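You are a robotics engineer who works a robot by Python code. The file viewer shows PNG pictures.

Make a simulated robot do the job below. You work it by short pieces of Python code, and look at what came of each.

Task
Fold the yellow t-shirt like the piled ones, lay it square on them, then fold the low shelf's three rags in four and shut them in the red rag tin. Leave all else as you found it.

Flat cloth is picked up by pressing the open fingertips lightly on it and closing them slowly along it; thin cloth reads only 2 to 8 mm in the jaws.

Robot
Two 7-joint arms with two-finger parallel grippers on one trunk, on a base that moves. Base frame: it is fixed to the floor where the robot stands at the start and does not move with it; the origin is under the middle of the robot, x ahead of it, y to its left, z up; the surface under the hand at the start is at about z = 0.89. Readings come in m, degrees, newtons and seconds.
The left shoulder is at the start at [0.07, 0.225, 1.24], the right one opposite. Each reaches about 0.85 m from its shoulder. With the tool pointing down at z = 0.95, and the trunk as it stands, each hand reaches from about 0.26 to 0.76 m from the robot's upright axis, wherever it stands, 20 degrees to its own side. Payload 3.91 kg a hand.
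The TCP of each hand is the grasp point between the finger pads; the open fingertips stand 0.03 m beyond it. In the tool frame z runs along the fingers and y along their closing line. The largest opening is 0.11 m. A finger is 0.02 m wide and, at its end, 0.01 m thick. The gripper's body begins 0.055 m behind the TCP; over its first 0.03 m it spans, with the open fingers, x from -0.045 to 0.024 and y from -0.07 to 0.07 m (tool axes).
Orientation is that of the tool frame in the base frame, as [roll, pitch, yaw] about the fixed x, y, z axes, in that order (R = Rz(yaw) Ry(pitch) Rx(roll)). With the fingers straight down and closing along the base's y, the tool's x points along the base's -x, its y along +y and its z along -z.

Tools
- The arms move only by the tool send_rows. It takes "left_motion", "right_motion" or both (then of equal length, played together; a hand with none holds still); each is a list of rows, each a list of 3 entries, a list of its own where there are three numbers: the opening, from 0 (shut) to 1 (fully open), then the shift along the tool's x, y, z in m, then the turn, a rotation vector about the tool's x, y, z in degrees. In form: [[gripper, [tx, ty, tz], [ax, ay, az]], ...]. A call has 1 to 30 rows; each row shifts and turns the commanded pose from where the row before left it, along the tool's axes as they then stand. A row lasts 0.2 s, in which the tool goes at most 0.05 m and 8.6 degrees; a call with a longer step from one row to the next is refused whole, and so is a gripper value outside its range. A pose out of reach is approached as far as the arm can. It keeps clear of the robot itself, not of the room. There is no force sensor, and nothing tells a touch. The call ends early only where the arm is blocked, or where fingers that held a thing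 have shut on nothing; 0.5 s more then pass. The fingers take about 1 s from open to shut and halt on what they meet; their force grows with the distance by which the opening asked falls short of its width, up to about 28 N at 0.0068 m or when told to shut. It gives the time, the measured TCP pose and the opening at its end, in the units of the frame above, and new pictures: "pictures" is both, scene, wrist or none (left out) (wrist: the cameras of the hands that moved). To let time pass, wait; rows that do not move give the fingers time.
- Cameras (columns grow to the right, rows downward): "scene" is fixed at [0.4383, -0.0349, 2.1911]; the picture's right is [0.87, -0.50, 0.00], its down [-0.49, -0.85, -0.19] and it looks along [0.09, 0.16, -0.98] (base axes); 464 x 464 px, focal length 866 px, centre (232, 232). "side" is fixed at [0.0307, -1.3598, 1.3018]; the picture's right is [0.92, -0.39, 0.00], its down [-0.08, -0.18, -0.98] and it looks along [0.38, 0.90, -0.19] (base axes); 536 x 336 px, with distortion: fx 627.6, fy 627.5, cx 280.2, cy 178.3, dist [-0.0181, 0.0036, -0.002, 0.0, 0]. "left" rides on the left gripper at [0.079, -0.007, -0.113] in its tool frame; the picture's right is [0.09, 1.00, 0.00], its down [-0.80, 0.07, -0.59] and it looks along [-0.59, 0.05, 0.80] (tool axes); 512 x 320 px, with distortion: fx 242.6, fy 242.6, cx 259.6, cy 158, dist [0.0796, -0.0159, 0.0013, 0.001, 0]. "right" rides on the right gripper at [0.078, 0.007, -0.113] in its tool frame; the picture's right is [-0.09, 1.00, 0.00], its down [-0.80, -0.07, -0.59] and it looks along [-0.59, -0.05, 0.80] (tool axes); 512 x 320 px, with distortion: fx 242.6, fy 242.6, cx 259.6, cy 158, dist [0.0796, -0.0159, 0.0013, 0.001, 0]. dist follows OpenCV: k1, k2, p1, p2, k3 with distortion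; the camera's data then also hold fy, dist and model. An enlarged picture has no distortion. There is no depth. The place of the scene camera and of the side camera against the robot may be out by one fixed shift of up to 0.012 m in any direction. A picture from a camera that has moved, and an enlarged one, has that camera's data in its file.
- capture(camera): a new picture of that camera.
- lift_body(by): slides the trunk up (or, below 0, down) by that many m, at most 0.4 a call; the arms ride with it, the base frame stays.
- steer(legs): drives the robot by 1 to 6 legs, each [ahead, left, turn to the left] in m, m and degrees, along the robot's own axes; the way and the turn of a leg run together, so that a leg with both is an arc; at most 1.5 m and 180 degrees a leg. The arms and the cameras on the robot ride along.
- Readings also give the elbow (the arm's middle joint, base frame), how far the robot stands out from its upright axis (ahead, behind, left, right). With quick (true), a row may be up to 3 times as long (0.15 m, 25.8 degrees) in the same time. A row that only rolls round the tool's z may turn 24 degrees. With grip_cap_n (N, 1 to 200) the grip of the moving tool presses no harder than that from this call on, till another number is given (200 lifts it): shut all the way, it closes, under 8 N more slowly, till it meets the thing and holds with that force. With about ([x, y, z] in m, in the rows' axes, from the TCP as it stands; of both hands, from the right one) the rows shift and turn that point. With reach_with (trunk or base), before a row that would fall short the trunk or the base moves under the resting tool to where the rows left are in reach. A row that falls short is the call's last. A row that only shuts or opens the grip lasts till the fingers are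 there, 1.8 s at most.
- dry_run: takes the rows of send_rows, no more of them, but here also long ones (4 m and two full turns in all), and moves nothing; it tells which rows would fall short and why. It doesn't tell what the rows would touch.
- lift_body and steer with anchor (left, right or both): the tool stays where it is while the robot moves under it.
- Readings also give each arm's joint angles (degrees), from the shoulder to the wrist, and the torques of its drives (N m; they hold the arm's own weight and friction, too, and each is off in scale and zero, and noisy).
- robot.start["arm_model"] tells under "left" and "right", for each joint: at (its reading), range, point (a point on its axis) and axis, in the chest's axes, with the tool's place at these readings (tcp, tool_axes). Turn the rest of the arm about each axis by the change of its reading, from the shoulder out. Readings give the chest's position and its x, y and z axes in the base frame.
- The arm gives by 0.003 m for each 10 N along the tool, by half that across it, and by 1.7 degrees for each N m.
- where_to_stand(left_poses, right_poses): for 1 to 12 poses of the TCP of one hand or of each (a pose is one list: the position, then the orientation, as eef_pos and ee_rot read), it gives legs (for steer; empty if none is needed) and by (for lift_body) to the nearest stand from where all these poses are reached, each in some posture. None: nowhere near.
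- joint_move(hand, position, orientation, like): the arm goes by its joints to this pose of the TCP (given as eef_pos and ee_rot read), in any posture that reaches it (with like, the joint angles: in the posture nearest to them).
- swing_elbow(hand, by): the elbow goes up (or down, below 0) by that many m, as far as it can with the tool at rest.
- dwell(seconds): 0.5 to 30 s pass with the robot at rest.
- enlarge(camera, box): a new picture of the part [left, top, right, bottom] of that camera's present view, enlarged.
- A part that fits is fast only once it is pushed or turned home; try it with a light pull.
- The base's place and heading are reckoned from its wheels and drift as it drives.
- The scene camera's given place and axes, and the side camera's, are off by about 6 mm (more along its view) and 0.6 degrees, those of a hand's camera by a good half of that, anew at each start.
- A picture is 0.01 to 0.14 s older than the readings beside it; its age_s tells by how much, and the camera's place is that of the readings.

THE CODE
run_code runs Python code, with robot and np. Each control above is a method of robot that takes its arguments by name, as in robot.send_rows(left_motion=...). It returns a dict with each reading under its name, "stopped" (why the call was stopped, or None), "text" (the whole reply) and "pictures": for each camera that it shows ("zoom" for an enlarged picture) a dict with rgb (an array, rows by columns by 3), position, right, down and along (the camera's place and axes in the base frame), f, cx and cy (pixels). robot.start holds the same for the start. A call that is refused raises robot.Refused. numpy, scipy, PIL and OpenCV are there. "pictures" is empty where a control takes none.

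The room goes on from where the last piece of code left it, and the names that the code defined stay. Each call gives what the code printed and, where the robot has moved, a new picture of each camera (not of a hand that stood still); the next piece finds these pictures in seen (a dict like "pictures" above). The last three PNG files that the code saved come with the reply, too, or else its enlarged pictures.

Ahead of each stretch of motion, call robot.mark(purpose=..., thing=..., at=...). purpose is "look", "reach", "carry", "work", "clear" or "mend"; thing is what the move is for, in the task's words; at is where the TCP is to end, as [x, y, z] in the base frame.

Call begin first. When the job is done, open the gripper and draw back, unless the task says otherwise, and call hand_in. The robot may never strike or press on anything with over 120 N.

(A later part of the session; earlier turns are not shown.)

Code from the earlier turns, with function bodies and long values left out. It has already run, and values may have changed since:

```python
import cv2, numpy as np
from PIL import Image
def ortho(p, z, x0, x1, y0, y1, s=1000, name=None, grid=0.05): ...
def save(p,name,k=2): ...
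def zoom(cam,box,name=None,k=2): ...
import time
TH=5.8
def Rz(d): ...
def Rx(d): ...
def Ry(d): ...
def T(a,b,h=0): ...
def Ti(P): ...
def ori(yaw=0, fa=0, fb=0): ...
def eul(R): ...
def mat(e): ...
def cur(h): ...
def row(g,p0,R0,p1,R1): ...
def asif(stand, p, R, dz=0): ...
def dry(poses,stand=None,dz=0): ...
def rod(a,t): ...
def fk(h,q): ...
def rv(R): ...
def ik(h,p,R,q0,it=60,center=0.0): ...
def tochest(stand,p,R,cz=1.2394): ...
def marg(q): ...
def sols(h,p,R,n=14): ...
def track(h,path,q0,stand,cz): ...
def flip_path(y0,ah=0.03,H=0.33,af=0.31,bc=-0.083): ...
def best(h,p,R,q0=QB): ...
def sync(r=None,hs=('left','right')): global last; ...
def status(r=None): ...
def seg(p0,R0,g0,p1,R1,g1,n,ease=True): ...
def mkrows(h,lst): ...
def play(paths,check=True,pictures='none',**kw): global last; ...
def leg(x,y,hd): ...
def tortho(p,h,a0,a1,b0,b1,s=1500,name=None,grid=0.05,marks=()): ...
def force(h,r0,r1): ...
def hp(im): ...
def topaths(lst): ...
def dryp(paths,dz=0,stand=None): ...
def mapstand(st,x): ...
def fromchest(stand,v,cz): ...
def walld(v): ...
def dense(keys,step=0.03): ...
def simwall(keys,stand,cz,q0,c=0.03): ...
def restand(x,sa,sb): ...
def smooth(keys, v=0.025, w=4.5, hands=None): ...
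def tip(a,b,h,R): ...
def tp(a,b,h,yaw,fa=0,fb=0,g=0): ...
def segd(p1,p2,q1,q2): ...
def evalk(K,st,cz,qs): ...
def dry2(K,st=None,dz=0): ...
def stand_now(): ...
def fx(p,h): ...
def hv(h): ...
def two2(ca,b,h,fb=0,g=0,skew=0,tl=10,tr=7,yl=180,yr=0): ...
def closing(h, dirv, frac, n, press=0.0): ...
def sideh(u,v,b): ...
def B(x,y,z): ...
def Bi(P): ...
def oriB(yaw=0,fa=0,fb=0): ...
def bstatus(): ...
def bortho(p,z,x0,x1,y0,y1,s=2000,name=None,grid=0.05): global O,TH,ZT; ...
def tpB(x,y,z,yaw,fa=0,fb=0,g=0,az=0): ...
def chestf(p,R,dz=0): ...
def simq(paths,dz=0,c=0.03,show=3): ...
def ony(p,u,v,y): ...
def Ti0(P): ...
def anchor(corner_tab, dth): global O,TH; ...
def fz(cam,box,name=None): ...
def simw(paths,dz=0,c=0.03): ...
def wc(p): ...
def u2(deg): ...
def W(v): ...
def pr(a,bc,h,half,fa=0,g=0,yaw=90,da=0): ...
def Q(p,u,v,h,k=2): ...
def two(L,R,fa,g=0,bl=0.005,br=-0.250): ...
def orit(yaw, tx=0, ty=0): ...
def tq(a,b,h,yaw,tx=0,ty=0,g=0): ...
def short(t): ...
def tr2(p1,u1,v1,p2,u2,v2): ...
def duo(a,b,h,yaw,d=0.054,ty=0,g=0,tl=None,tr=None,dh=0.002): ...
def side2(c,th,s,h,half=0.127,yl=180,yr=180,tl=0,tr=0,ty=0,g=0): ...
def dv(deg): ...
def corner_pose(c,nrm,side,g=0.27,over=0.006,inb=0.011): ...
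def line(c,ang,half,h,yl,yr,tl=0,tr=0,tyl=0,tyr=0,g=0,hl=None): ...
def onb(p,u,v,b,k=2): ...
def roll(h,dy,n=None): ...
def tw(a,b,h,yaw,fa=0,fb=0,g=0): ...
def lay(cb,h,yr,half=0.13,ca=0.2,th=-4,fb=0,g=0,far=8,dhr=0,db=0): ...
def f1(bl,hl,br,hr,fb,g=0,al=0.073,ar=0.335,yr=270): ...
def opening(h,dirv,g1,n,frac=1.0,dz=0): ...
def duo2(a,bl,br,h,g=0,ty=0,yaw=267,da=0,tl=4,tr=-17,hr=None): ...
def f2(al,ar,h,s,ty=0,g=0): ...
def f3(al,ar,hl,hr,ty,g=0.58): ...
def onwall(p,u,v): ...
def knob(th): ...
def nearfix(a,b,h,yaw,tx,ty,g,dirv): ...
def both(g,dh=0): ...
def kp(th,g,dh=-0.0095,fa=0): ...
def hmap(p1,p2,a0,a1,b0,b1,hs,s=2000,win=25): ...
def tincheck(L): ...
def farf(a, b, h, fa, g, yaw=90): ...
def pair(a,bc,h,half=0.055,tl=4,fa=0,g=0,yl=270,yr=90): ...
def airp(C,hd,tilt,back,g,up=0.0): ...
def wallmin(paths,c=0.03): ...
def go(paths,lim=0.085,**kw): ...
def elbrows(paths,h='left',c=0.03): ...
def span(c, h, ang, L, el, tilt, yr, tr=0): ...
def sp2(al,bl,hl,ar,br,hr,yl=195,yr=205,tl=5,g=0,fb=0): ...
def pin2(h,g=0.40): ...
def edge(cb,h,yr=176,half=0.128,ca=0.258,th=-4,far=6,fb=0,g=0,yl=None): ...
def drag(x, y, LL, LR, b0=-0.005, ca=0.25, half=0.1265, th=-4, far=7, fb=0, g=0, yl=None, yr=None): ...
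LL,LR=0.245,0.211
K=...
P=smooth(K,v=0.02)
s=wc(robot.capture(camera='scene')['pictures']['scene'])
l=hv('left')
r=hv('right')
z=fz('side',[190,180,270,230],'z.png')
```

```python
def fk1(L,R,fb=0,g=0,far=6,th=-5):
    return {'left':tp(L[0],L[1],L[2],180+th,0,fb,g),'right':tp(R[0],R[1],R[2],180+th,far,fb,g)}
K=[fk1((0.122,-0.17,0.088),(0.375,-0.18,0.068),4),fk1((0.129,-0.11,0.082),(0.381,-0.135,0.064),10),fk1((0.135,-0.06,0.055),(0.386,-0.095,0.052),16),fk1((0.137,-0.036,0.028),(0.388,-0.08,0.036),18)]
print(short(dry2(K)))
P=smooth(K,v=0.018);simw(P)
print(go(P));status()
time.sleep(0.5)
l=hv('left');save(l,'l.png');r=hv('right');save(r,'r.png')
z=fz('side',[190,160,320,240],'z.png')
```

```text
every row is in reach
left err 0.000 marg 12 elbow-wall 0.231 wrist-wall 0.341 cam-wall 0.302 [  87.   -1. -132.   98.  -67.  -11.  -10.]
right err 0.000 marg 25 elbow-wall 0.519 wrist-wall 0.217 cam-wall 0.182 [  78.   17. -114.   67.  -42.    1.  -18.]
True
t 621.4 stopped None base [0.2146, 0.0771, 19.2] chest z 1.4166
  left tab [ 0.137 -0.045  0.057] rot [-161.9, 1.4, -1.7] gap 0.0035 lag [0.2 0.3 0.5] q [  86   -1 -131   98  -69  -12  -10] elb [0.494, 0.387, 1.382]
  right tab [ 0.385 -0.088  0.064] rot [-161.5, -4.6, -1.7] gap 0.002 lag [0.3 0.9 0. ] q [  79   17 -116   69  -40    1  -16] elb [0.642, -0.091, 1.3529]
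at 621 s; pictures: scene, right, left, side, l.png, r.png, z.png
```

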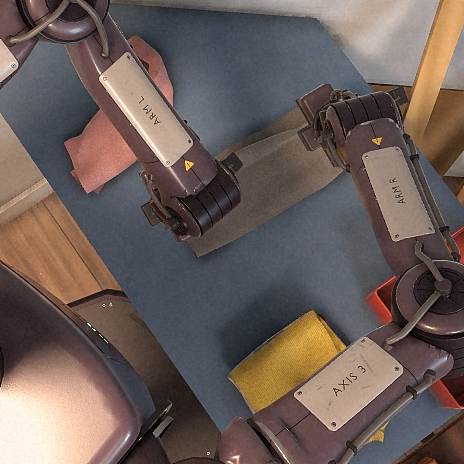

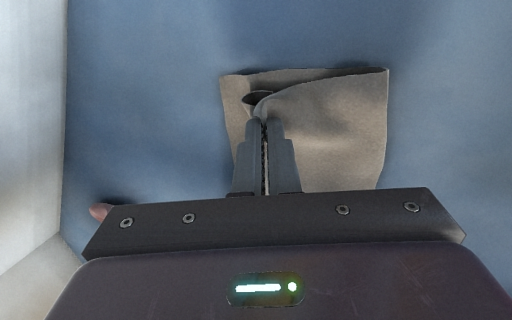

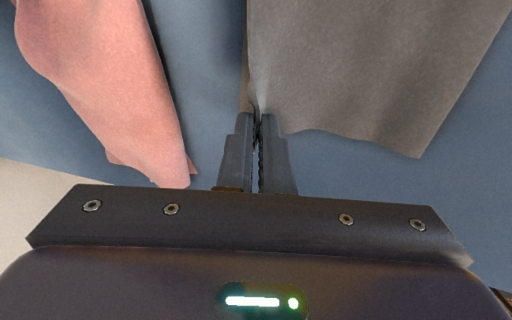

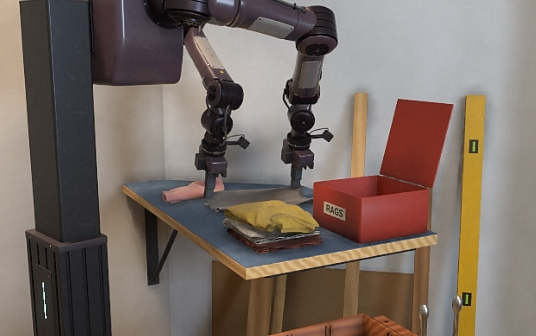

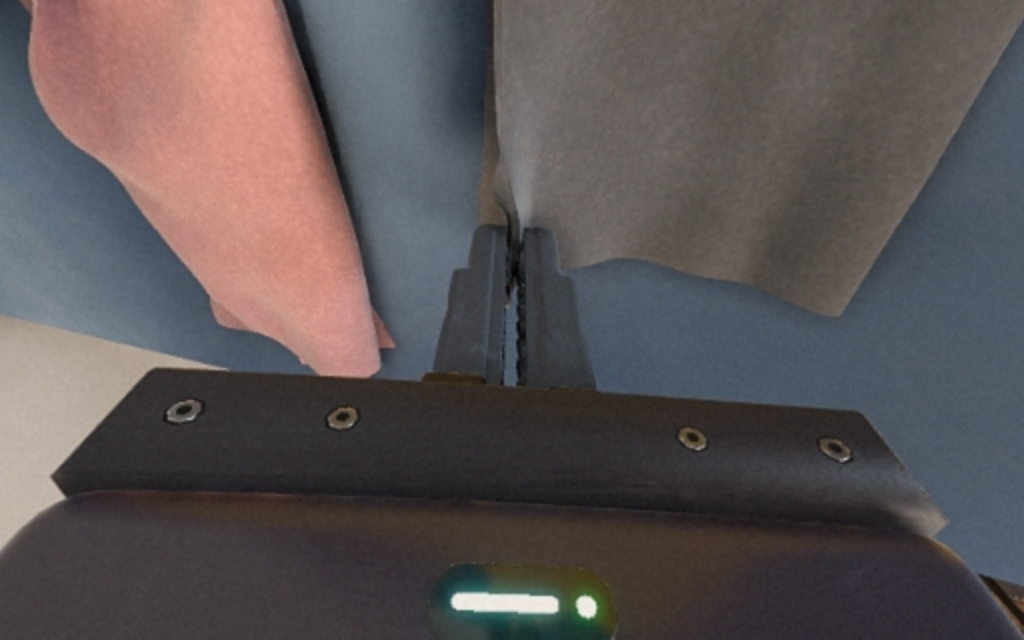

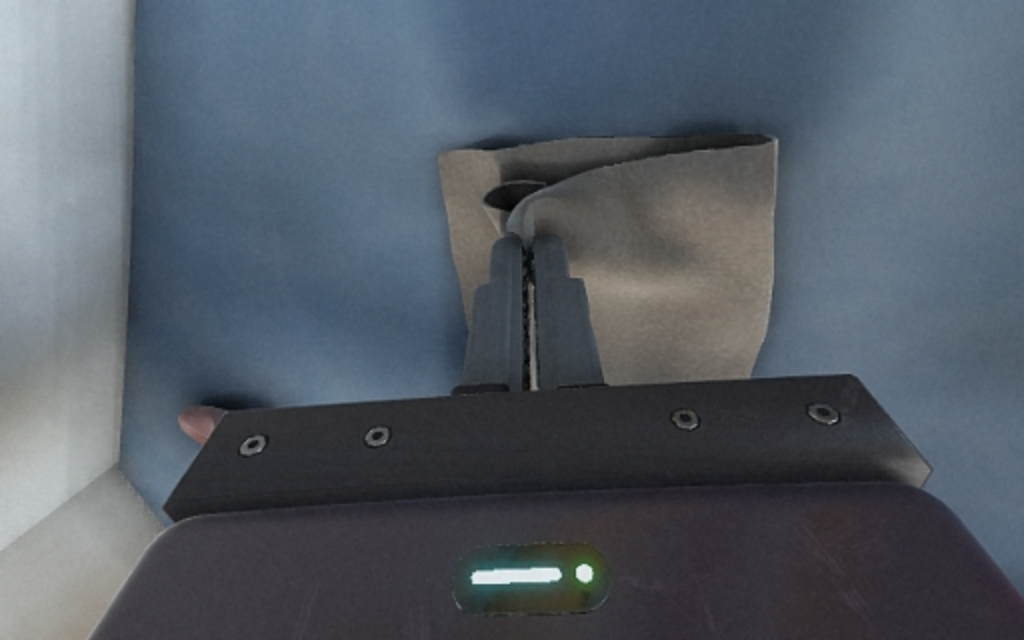

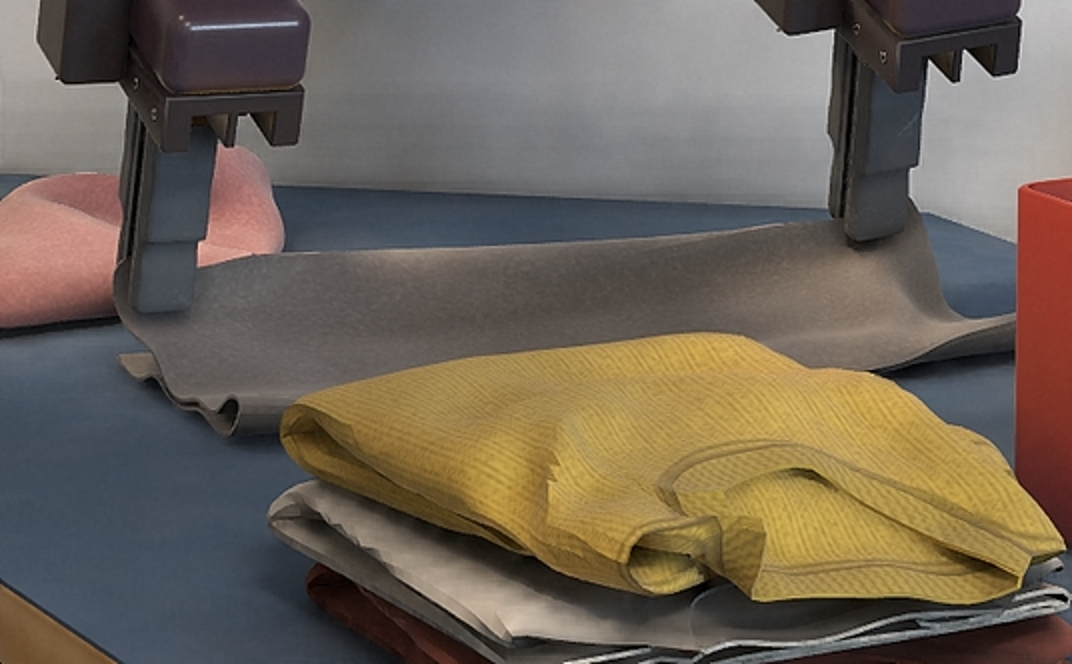

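```python
print('far corner',Q(r,440,155,0.003),'fold far',Q(r,777,140,0.008),Q(r,772,300,0.006),'fold near',Q(l,840,315,0.006),Q(l,930,170,0.005))
zr=fz('right',[200,60,320,135],'zr.png')
zl=fz('left',[200,60,320,135],'zl.png')
s=fz('scene',[200,90,360,250],'s.png')
```

```text
far corner [ 0.419 -0.036  0.003] fold far [ 0.416 -0.15   0.008] [ 0.361 -0.155  0.006] fold near [ 0.119 -0.14   0.006] [ 0.166 -0.144  0.005]
at 621 s; pictures: zr.png, zl.png, s.png
```

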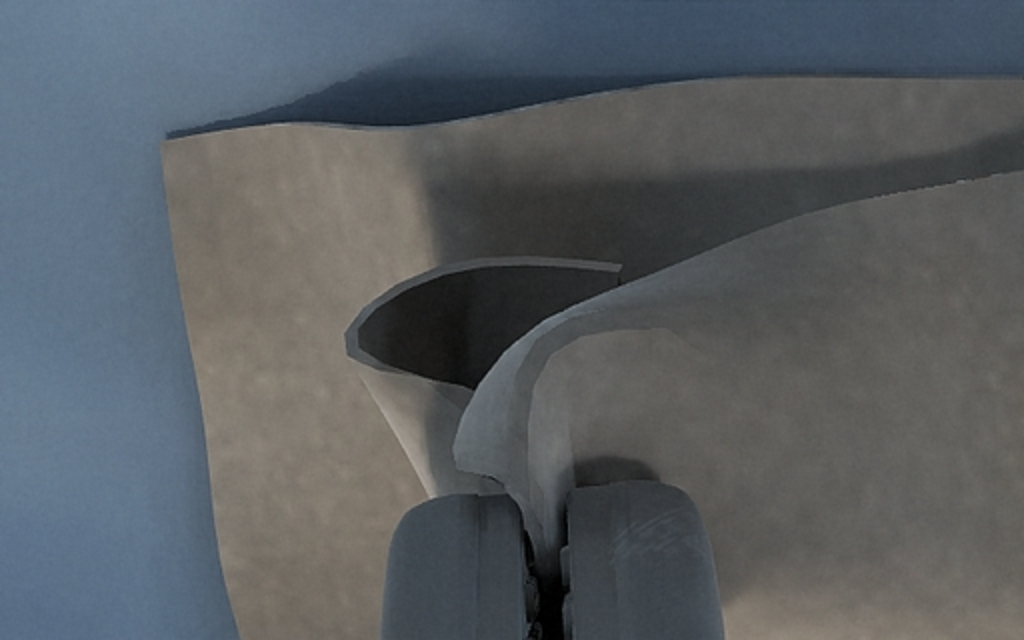

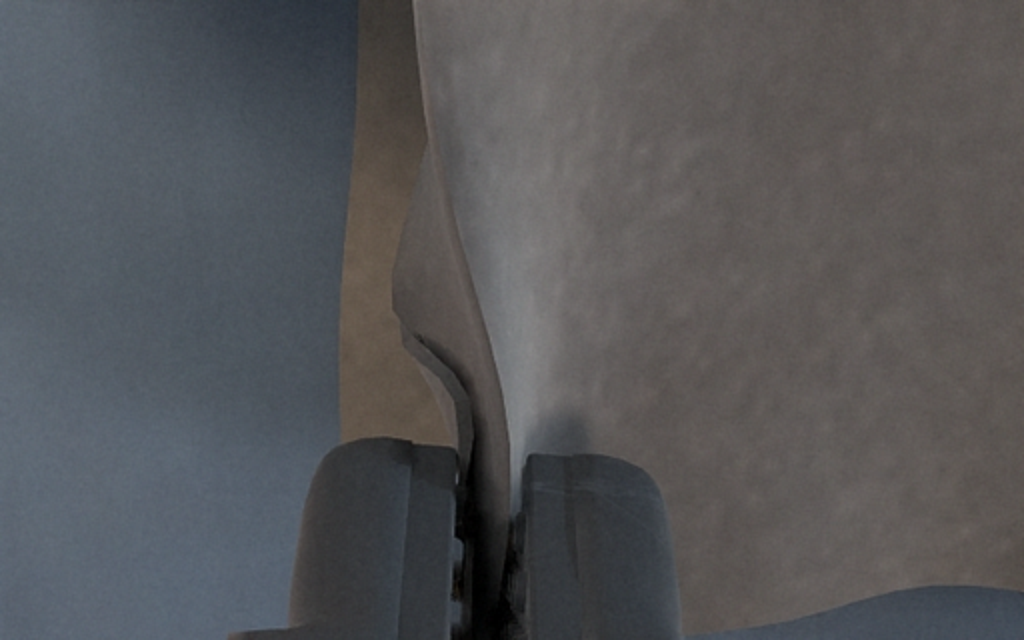

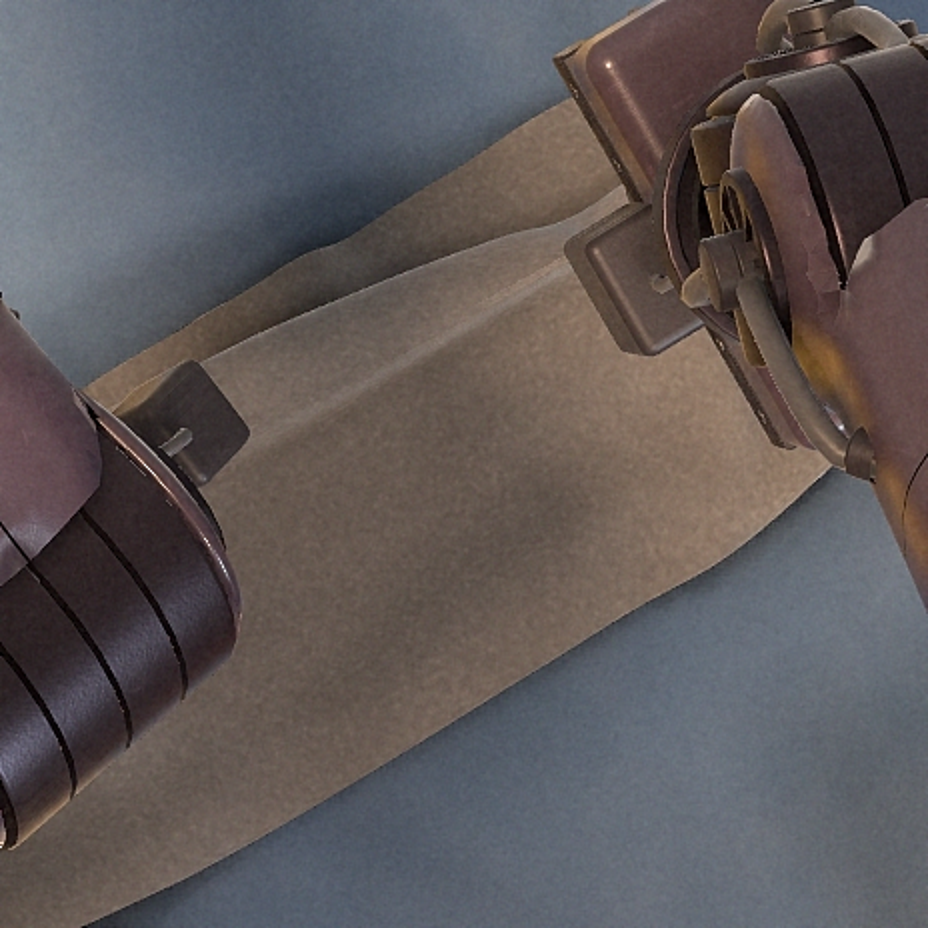

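```python
K=[fk1((0.137,-0.038,0.016),(0.387,-0.093,0.02),9,far=4),fk1((0.137,-0.043,0.0015),(0.385,-0.106,0.002),0,far=0)]
print(short(dry2(K)))
P=smooth(K,v=0.011)
print(go(P));status()
l=hv('left');save(l,'l.png');r=hv('right');save(r,'r.png')
```

```text
every row is in reach
True
t 623.0 stopped None base [0.2146, 0.0772, 19.2] chest z 1.4175
  left tab [ 0.137 -0.042  0.033] rot [179.9, -0.3, -1.9] gap 0.0035 lag [0.3 1.3 1.7] q [  80   18 -126  102  -53  -17  -30] elb [0.449, 0.477, 1.357]
  right tab [ 0.387 -0.102  0.036] rot [-179.9, -0.1, -2.1] gap 0.002 lag [1.3 4.3 3.8] q [  76   -2 -122   42  -57   13  -18] elb [0.614, 0.002, 1.335]
at 623 s; pictures: scene, right, left, side, l.png, r.png
```

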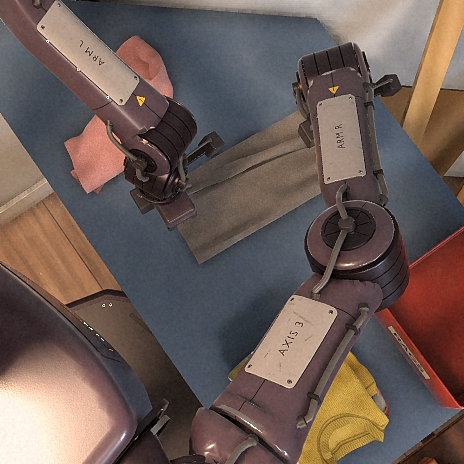

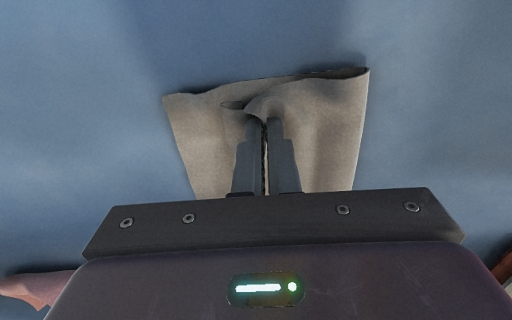

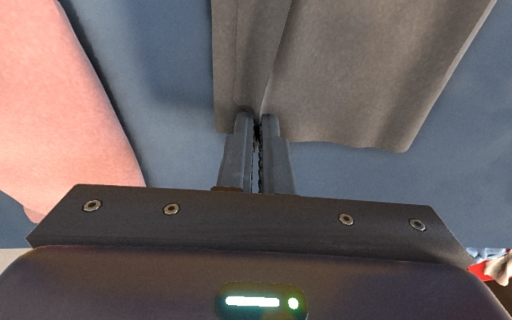

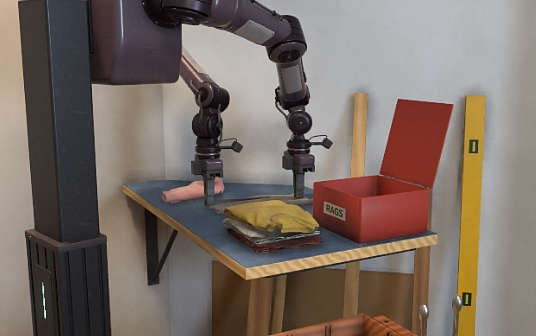

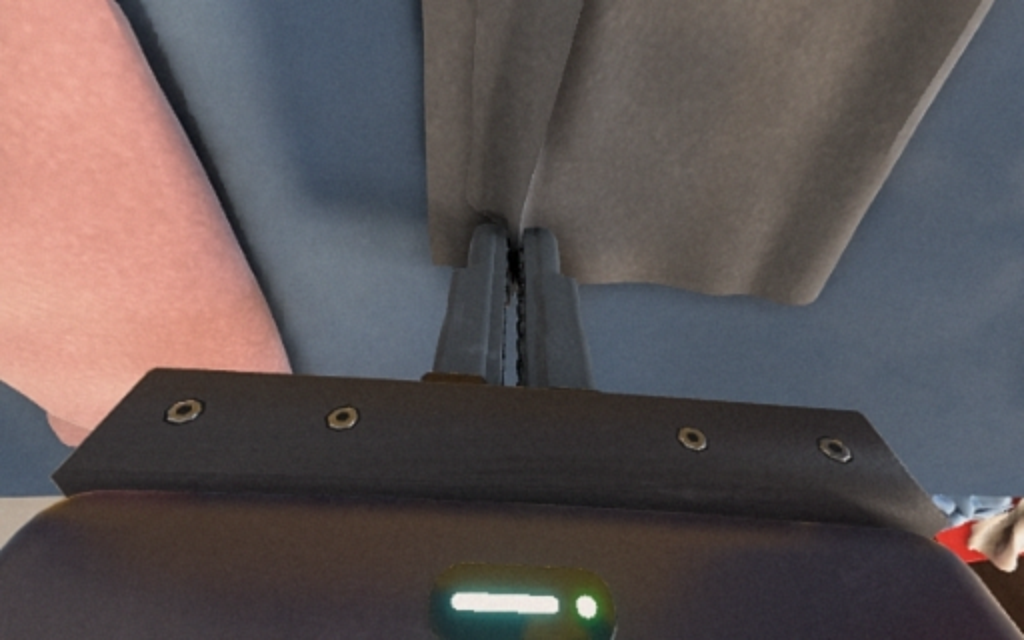

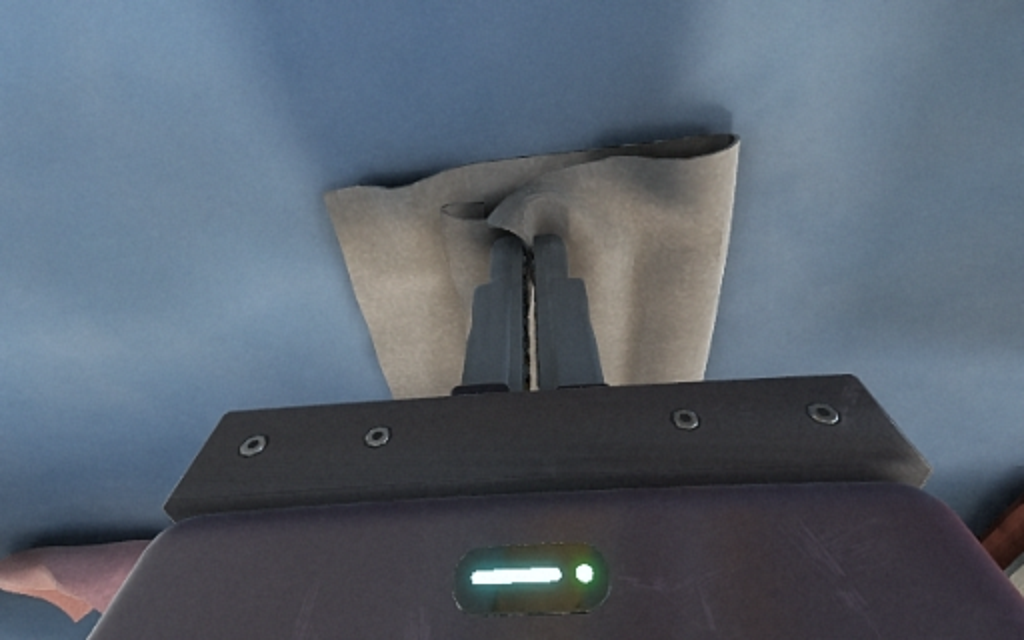

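```python
P={'left':opening('left',dv(85),0.27,7,1.0,0.001),'right':opening('right',dv(85),0.45,7,1.0,0.002)}
print(play(P));status()
l=hv('left');save(l,'l.png');r=hv('right');save(r,'r.png')
```

```text
True
t 625.4 stopped None base [0.2146, 0.0771, 19.2] chest z 1.4173
  left tab [ 0.139 -0.027  0.033] rot [179.8, -0.2, -1.8] gap 0.0296 lag [0.3 1.2 0.5] q [  81   21 -127  103  -52  -17  -32] elb [0.442, 0.488, 1.361]
  right tab [ 0.388 -0.081  0.034] rot [-179.9, -0.1, -1.8] gap 0.0495 lag [1.2 0.7 0.4] q [  74   -8 -124   33  -58   16  -19] elb [0.597, 0.029, 1.327]
at 625 s; pictures: scene, right, left, side, l.png, r.png
```

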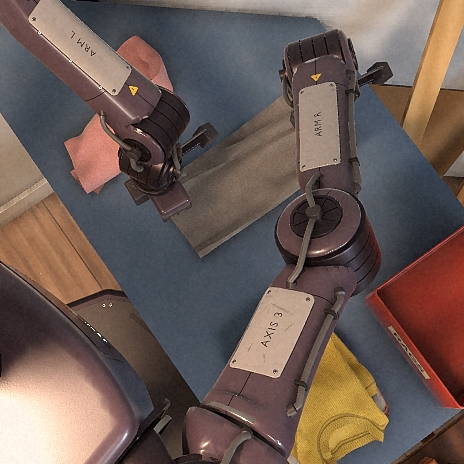

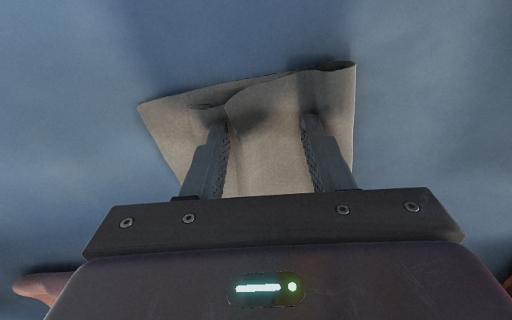

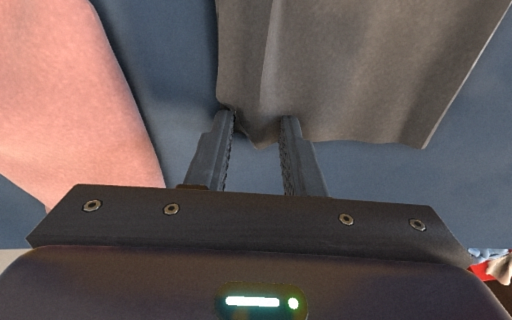

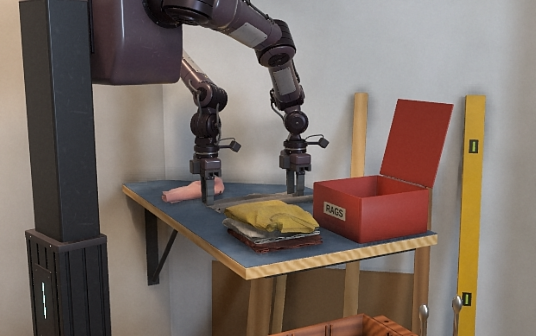

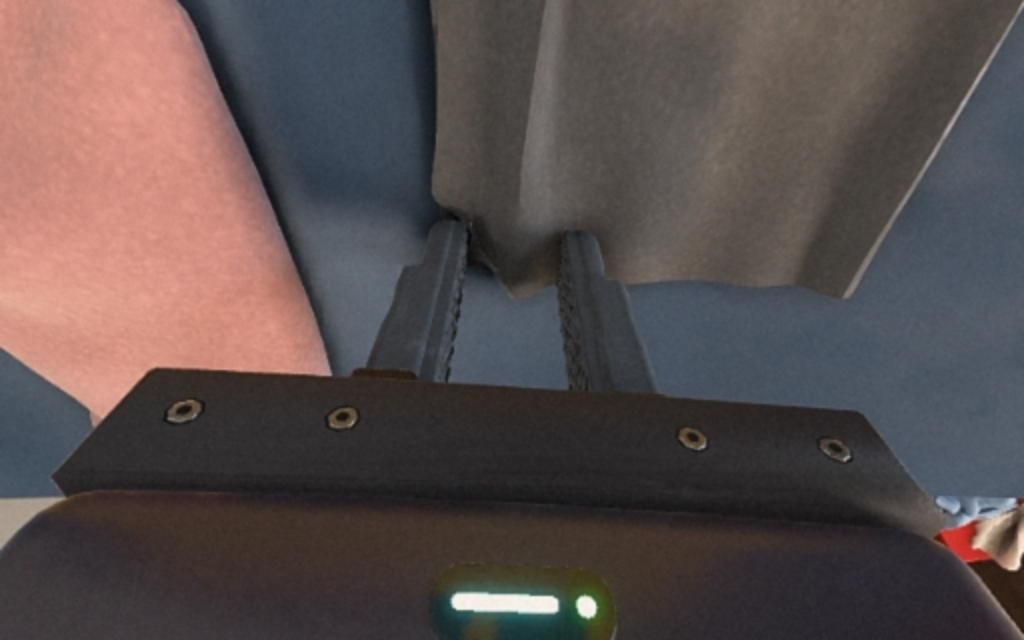

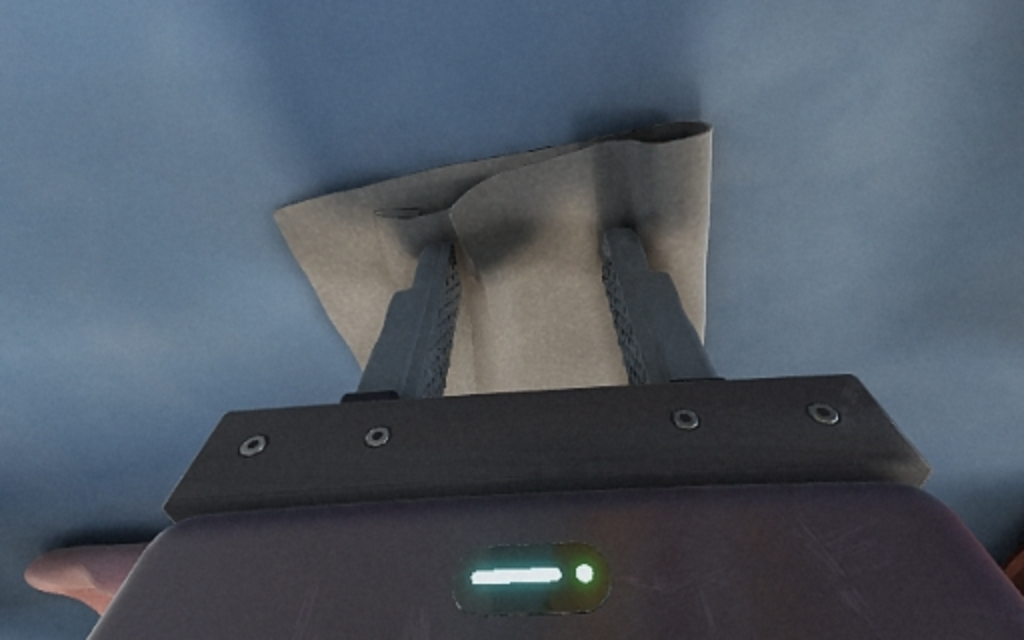

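```python
def mid2(a,bc,h,half=0.052,tl=7,th=-5,g=0,fa=0,hr=None):
    u=np.array([-np.sin(np.radians(th)),np.cos(np.radians(th))]);L=np.array([a,bc])+half*u;R=np.array([a,bc])-half*u
    RL=Rz(TH+th)@Rz(-TH)@ori(270,fa,-tl);RR=Rz(TH+th)@Rz(-TH)@ori(90,fa,tl)
    return {'left':(tip(L[0],L[1],h,RL),RL,g),'right':(tip(R[0],R[1],h if hr is None else hr,RR),RR,g)}
robot.mark(purpose='reach',thing='grey rag',at=T(0.27,-0.14,0.03).round(3).tolist())
K=[{'left':tp(0.139,-0.027,0.04,178,0,0,0.3),'right':tp(0.387,-0.082,0.04,172,0,0,0.45)},
   {'left':tp(0.17,-0.005,0.08,222,0,0,0.45),'right':tp(0.35,-0.14,0.08,128,0,0,0.5)},
   mid2(0.27,-0.09,0.09,0.075,4,-5,0.55)]
print(short(dry2(K+[mid2(0.27,-0.09,0.0,0.052,7,-5,0.55),mid2(0.27,-0.09,0.0,0.048,9,-5,0.55)])))
P=smooth(K,v=0.022,w=7);simw(P)
print(go(P));status()
l=hv('left');save(l,'l.png');r=hv('right');save(r,'r.png')
a1=tortho(l,0.004,0.07,0.47,-0.22,0.06,s=2200,grid=0.05);a2=tortho(r,0.004,0.07,0.47,-0.22,0.06,s=2200,grid=0.05)
Image.fromarray(np.hstack([a1,a2])).save('o.png')
```

```text
every row is in reach
left err 0.000 marg 18 elbow-wall 0.148 wrist-wall 0.201 cam-wall 0.127 [  84.   20. -109.   83.  -66.   -0.   42.]
right err 0.000 marg 14 elbow-wall 0.449 wrist-wall 0.191 cam-wall 0.137 [  78.   29. -103.   98.  -69.  -13.   88.]
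True
t 629.7 stopped None base [0.2146, 0.0771, 19.2] chest z 1.4176
  left tab [ 0.277 -0.013  0.12 ] rot [179.8, 4.2, 88.0] gap 0.0601 lag [0.1 0.4 0.4] q [  81   22 -105   83  -68   -3   41] elb [0.444, 0.488, 1.37]
  right tab [ 0.264 -0.166  0.119] rot [-179.7, 4.1, -91.7] gap 0.0593 lag [ 0.5  0.8 -0.5] q [ 74  31 -97  98 -72 -16  86] elb [0.637, -0.162, 1.341]
at 630 s; pictures: scene, right, left, side, l.png, r.png, o.png
```

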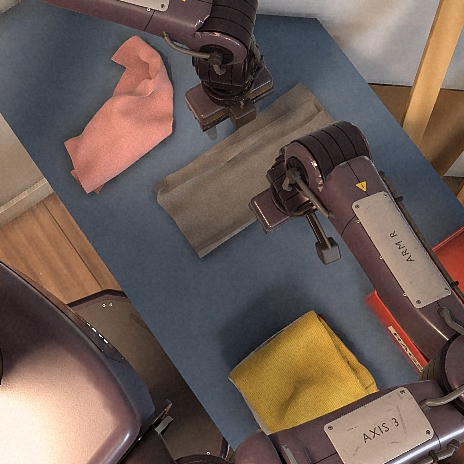

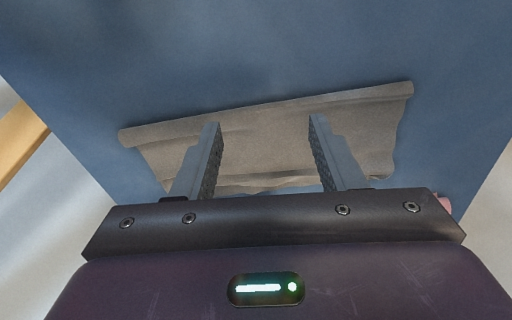

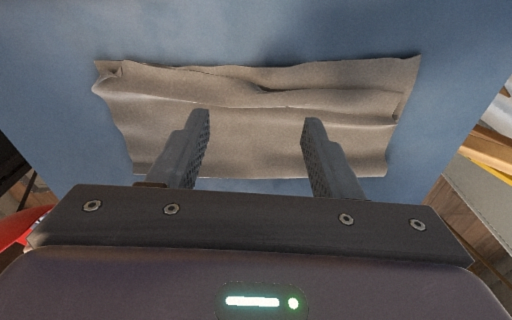

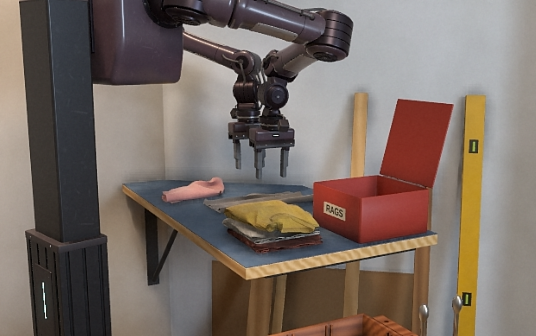

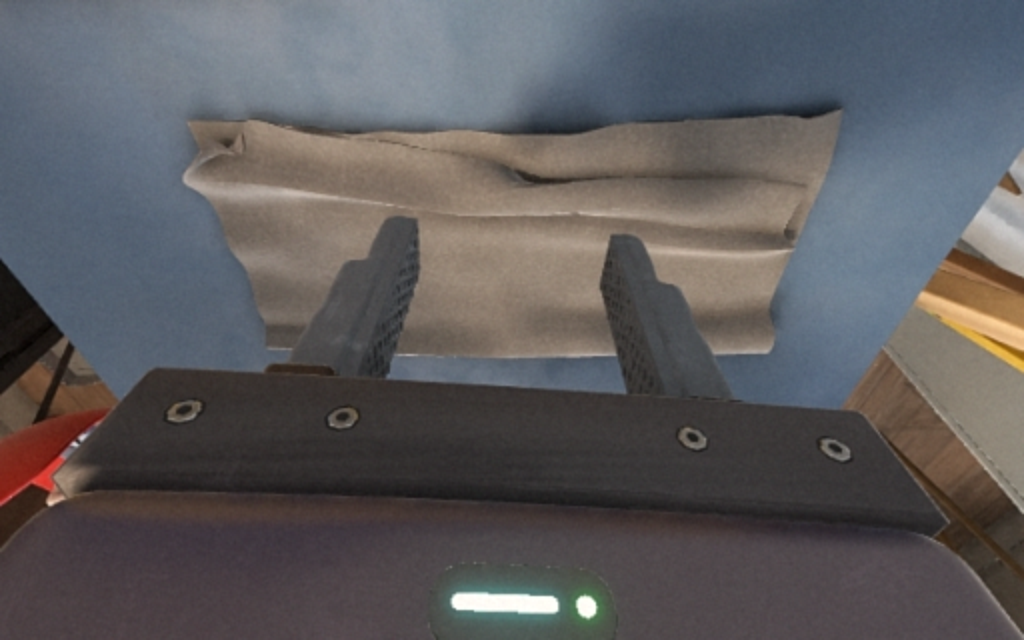

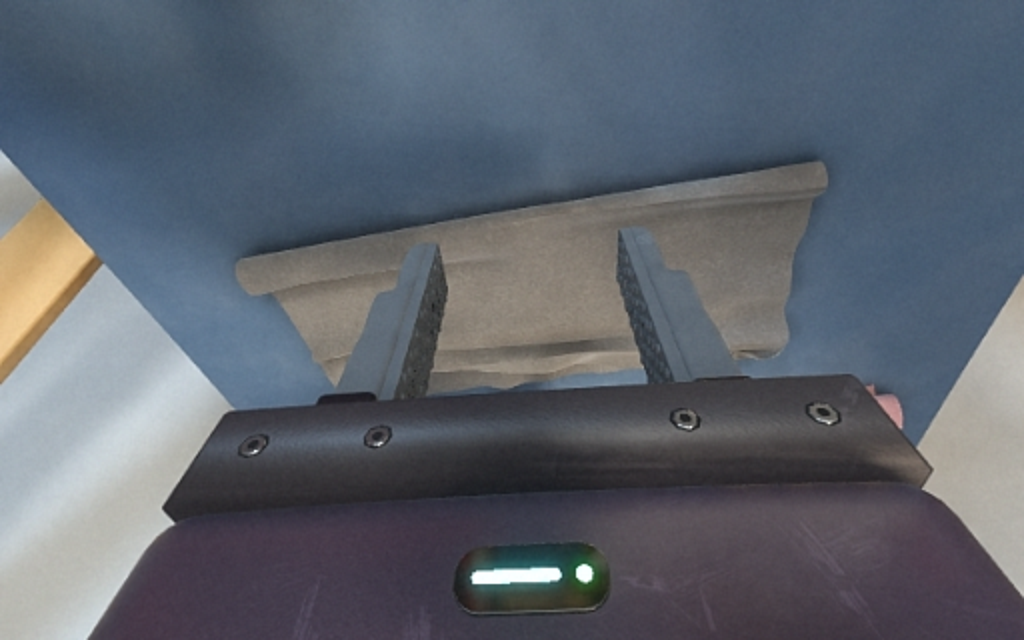

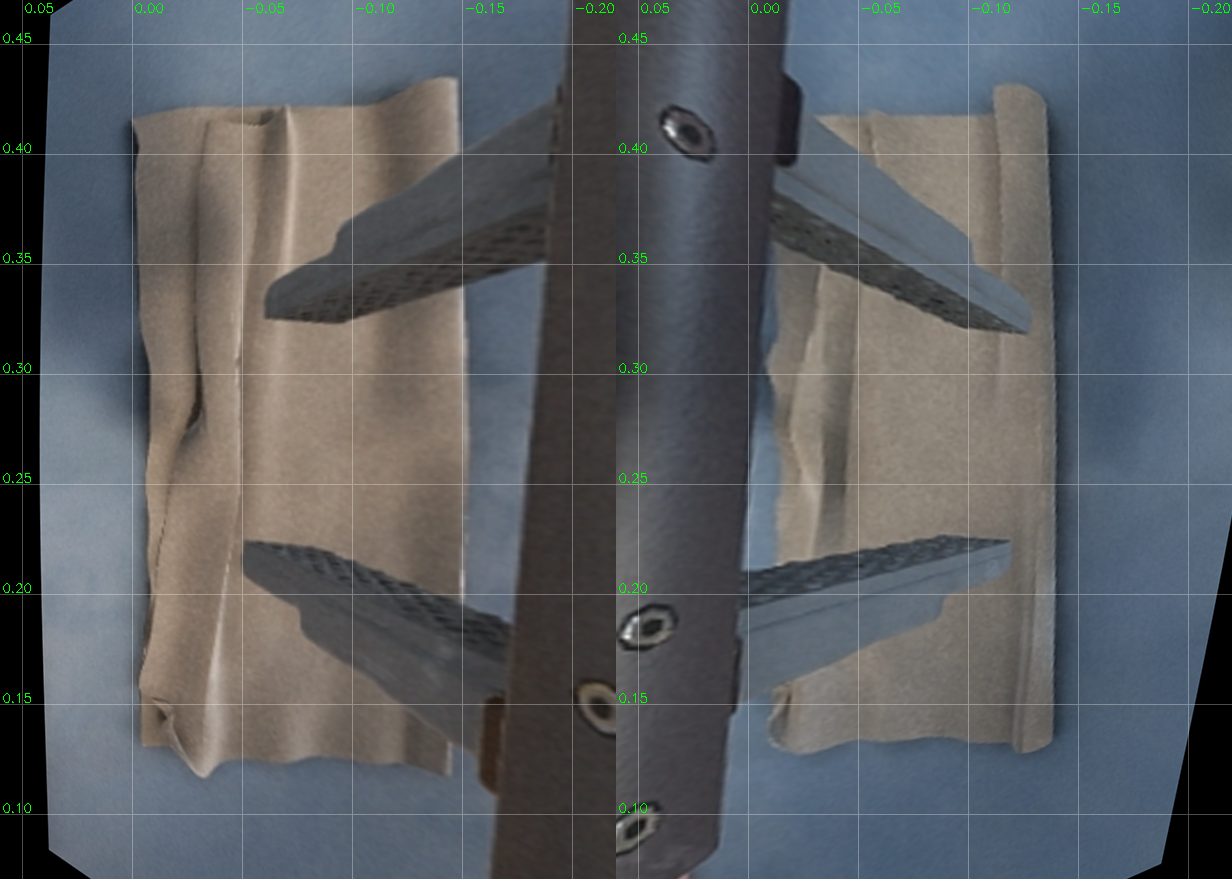

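```python
for half in (0.043,0.046):
    for tl in (3,5,7,9):
        print(half,tl,short(dry2([mid2(0.275,-0.085,0.04,half,tl,-1,0.5),mid2(0.275,-0.085,0.0,half,tl,-1,0.5),mid2(0.275,-0.085,0.25,half,tl,-1,0.5)]))[:150])
z2=fz('side',[370,80,520,230],'z2.png')
print(onb(z2,573,108,-0.529),onb(z2,483,476,-0.529))
zl=fz('left',[150,50,430,190],'zl.png')
```

```text
0.043 3 every row is in reach
0.043 5 every row is in reach
0.043 7 every row is in reach
0.043 9 every row is in reach
0.046 3 every row is in reach
0.046 5 every row is in reach
0.046 7 every row is in reach
0.046 9 every row is in reach
[ 0.556 -0.529  0.299] [ 0.506 -0.529  0.108]
at 630 s; pictures: scene, side, z2.png, zl.png
```

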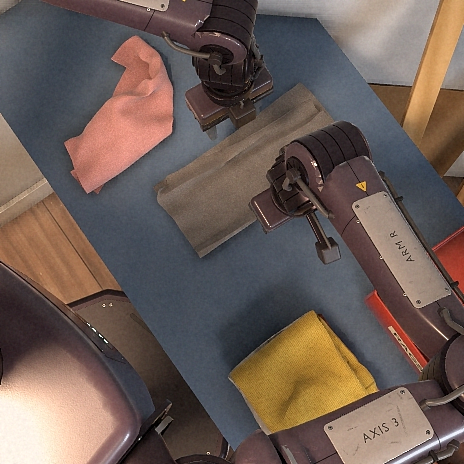

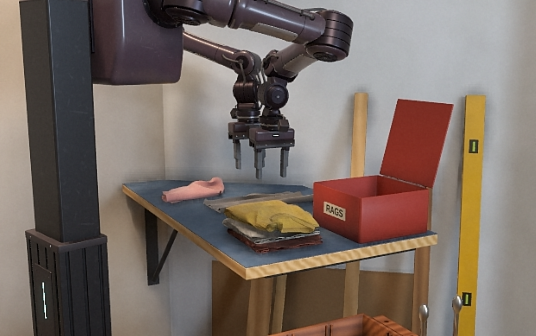

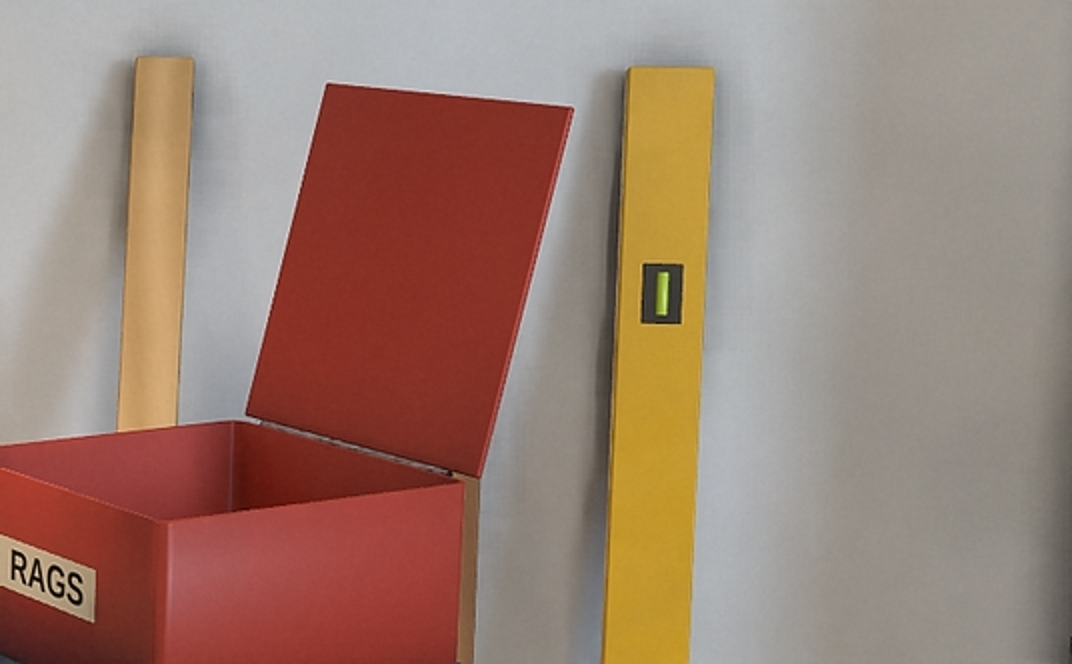

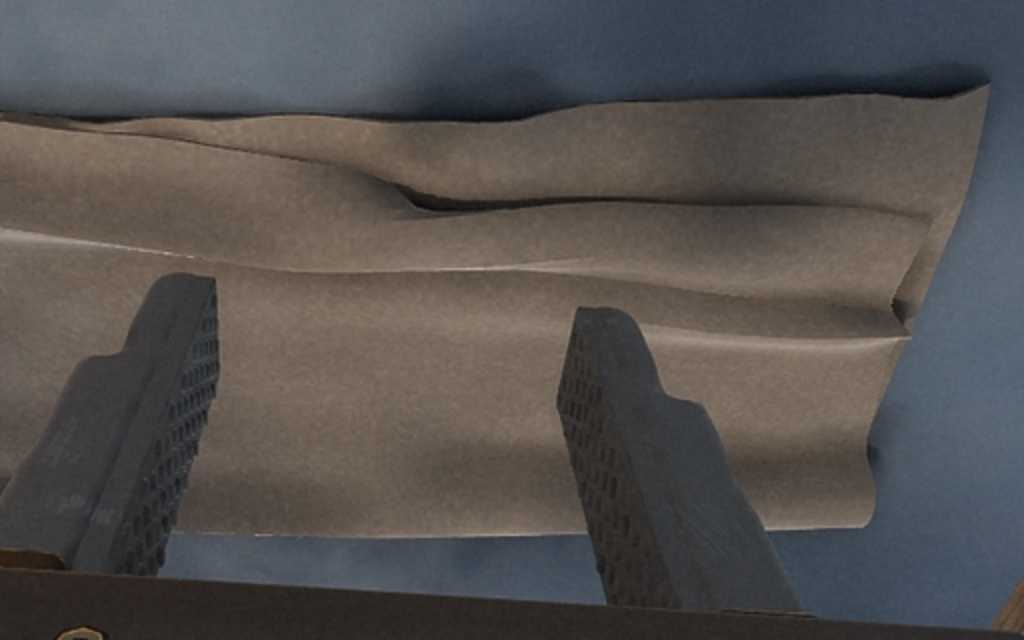

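```python
K=[mid2(0.276,-0.084,0.04,0.047,5,-1,0.52),mid2(0.276,-0.084,0.0015,0.044,5,-1,0.52,hr=0.0005)]
P=smooth(K,v=0.017,w=5)
print(go(P));status()
l=hv('left');save(l,'l.png');r=hv('right');save(r,'r.png')
```

```text
True
t 631.6 stopped None base [0.2146, 0.0771, 19.2] chest z 1.4184
  left tab [ 0.277 -0.037  0.033] rot [179.8, 5.1, 92.1] gap 0.0569 lag [0.1 0.1 2. ] q [  72   14 -109   70  -59   -5   40] elb [0.453, 0.451, 1.322]
  right tab [ 0.276 -0.13   0.033] rot [-179.9, 5.0, -88.1] gap 0.0566 lag [0.7 0.9 2.1] q [  67   20 -102   79  -61  -16   73] elb [0.627, -0.112, 1.302]
at 632 s; pictures: scene, right, left, side, l.png, r.png
```

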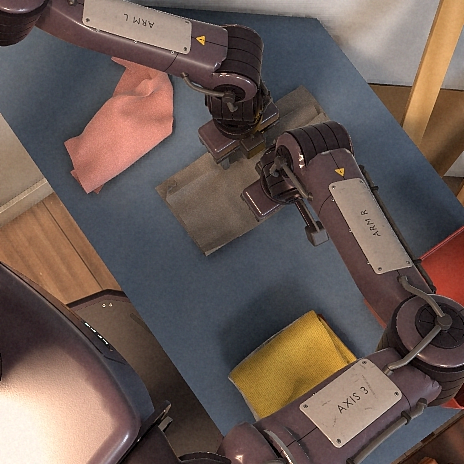

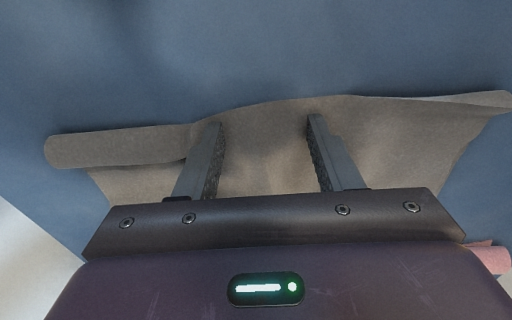

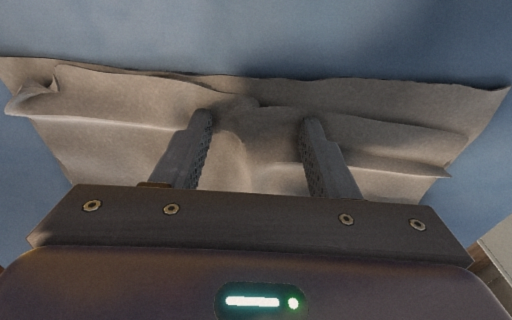

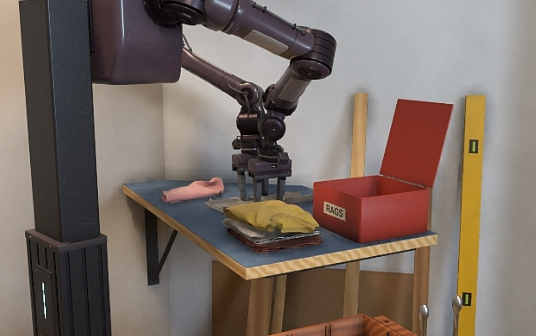

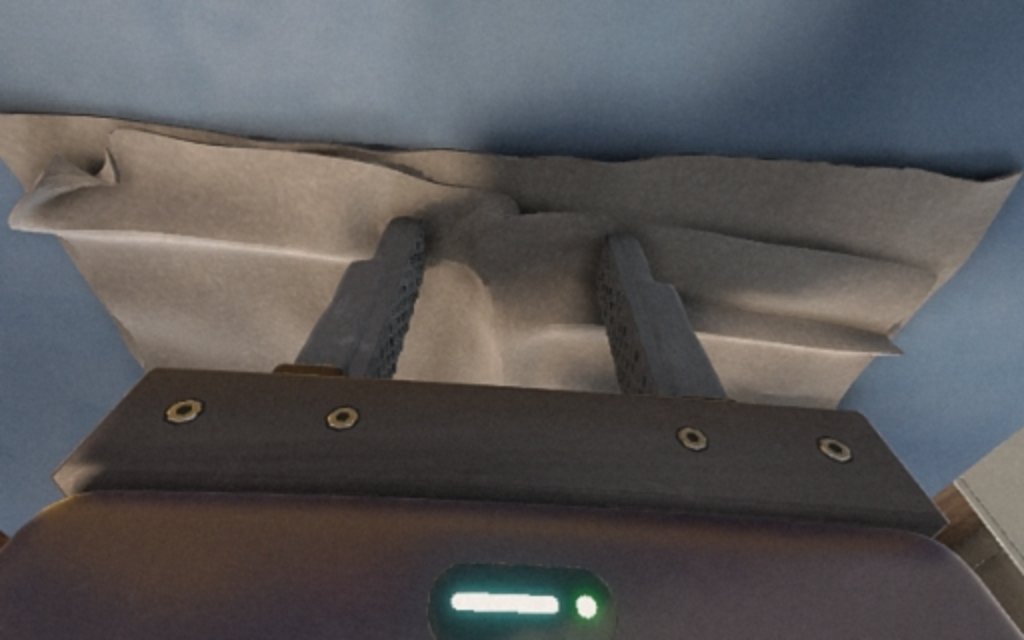

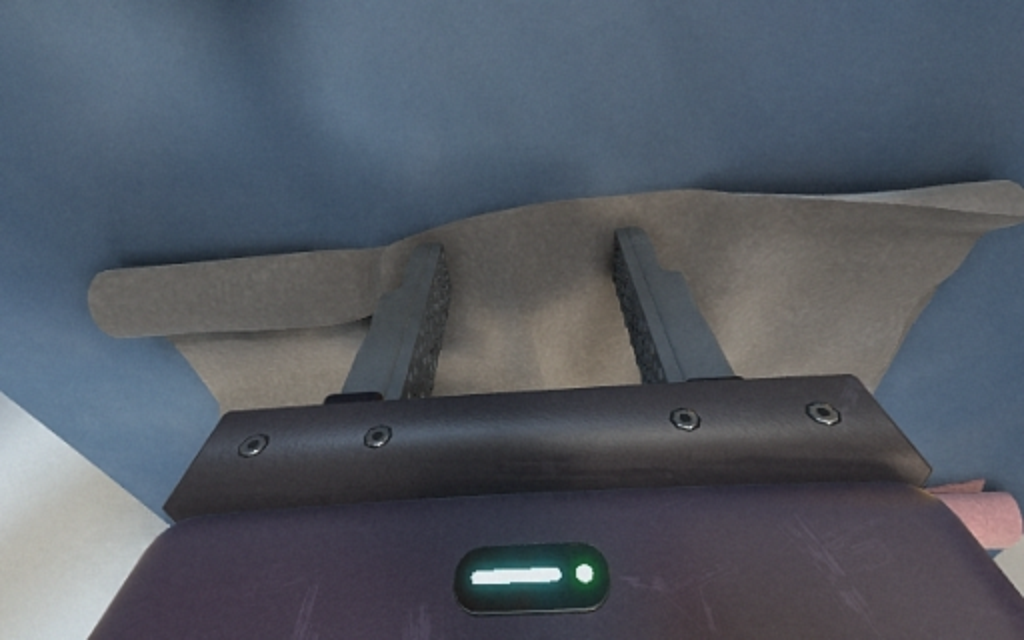

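```python
P={'left':closing('left',dv(0),0.0,11,press=0.0015),'right':closing('right',dv(0),0.0,11,press=0.0015)}
print(play(P));status()
robot.mark(purpose='work',thing='grey rag',at=T(0.29,-0.14,0.26).round(3).tolist())
P=smooth([mid2(0.276,-0.084,0.055,0.044,5,-1,0)],v=0.016)
print(go(P));status()
l=hv('left');save(l,'l.png');r=hv('right');save(r,'r.png')
z=fz('side',[190,150,330,237],'z.png')
```

```text
STOPPED stopped in row 10 (right hand): the held thing left the tool; the commanded pose is now the measured one
False
t 635.0 stopped stopped in row 10 (right hand): the held thing left the tool; the commanded pose is now the measured one base [0.2146, 0.0771, 19.2] chest z 1.4178
  left tab [ 0.279 -0.038  0.034] rot [179.7, 5.1, 92.1] gap 0.0125 lag [0. 0. 0.] q [  72   14 -109   70  -59   -5   40] elb [0.454, 0.451, 1.322]
  right tab [ 0.277 -0.128  0.033] rot [-179.8, 5.3, -88.0] gap 0.0105 lag [0. 0. 0.] q [  67   20 -102   79  -60  -16   73] elb [0.627, -0.113, 1.302]
True
t 636.7 stopped None base [0.2146, 0.0771, 19.2] chest z 1.4181
  left tab [ 0.277 -0.038  0.084] rot [-180.0, 4.9, 92.2] gap 0.0105 lag [-0.2 -0.4 -0.6] q [  77   17 -105   78  -65   -5   44] elb [0.452, 0.468, 1.346]
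  right tab [ 0.275 -0.131  0.084] rot [179.8, 5.0, -88.0] gap 0.0035 lag [-0.2 -0.7 -0.6] q [ 71  23 -98  87 -68 -16  78] elb [0.635, -0.126, 1.323]
at 637 s; pictures: scene, right, left, side, l.png, r.png, z.png
```

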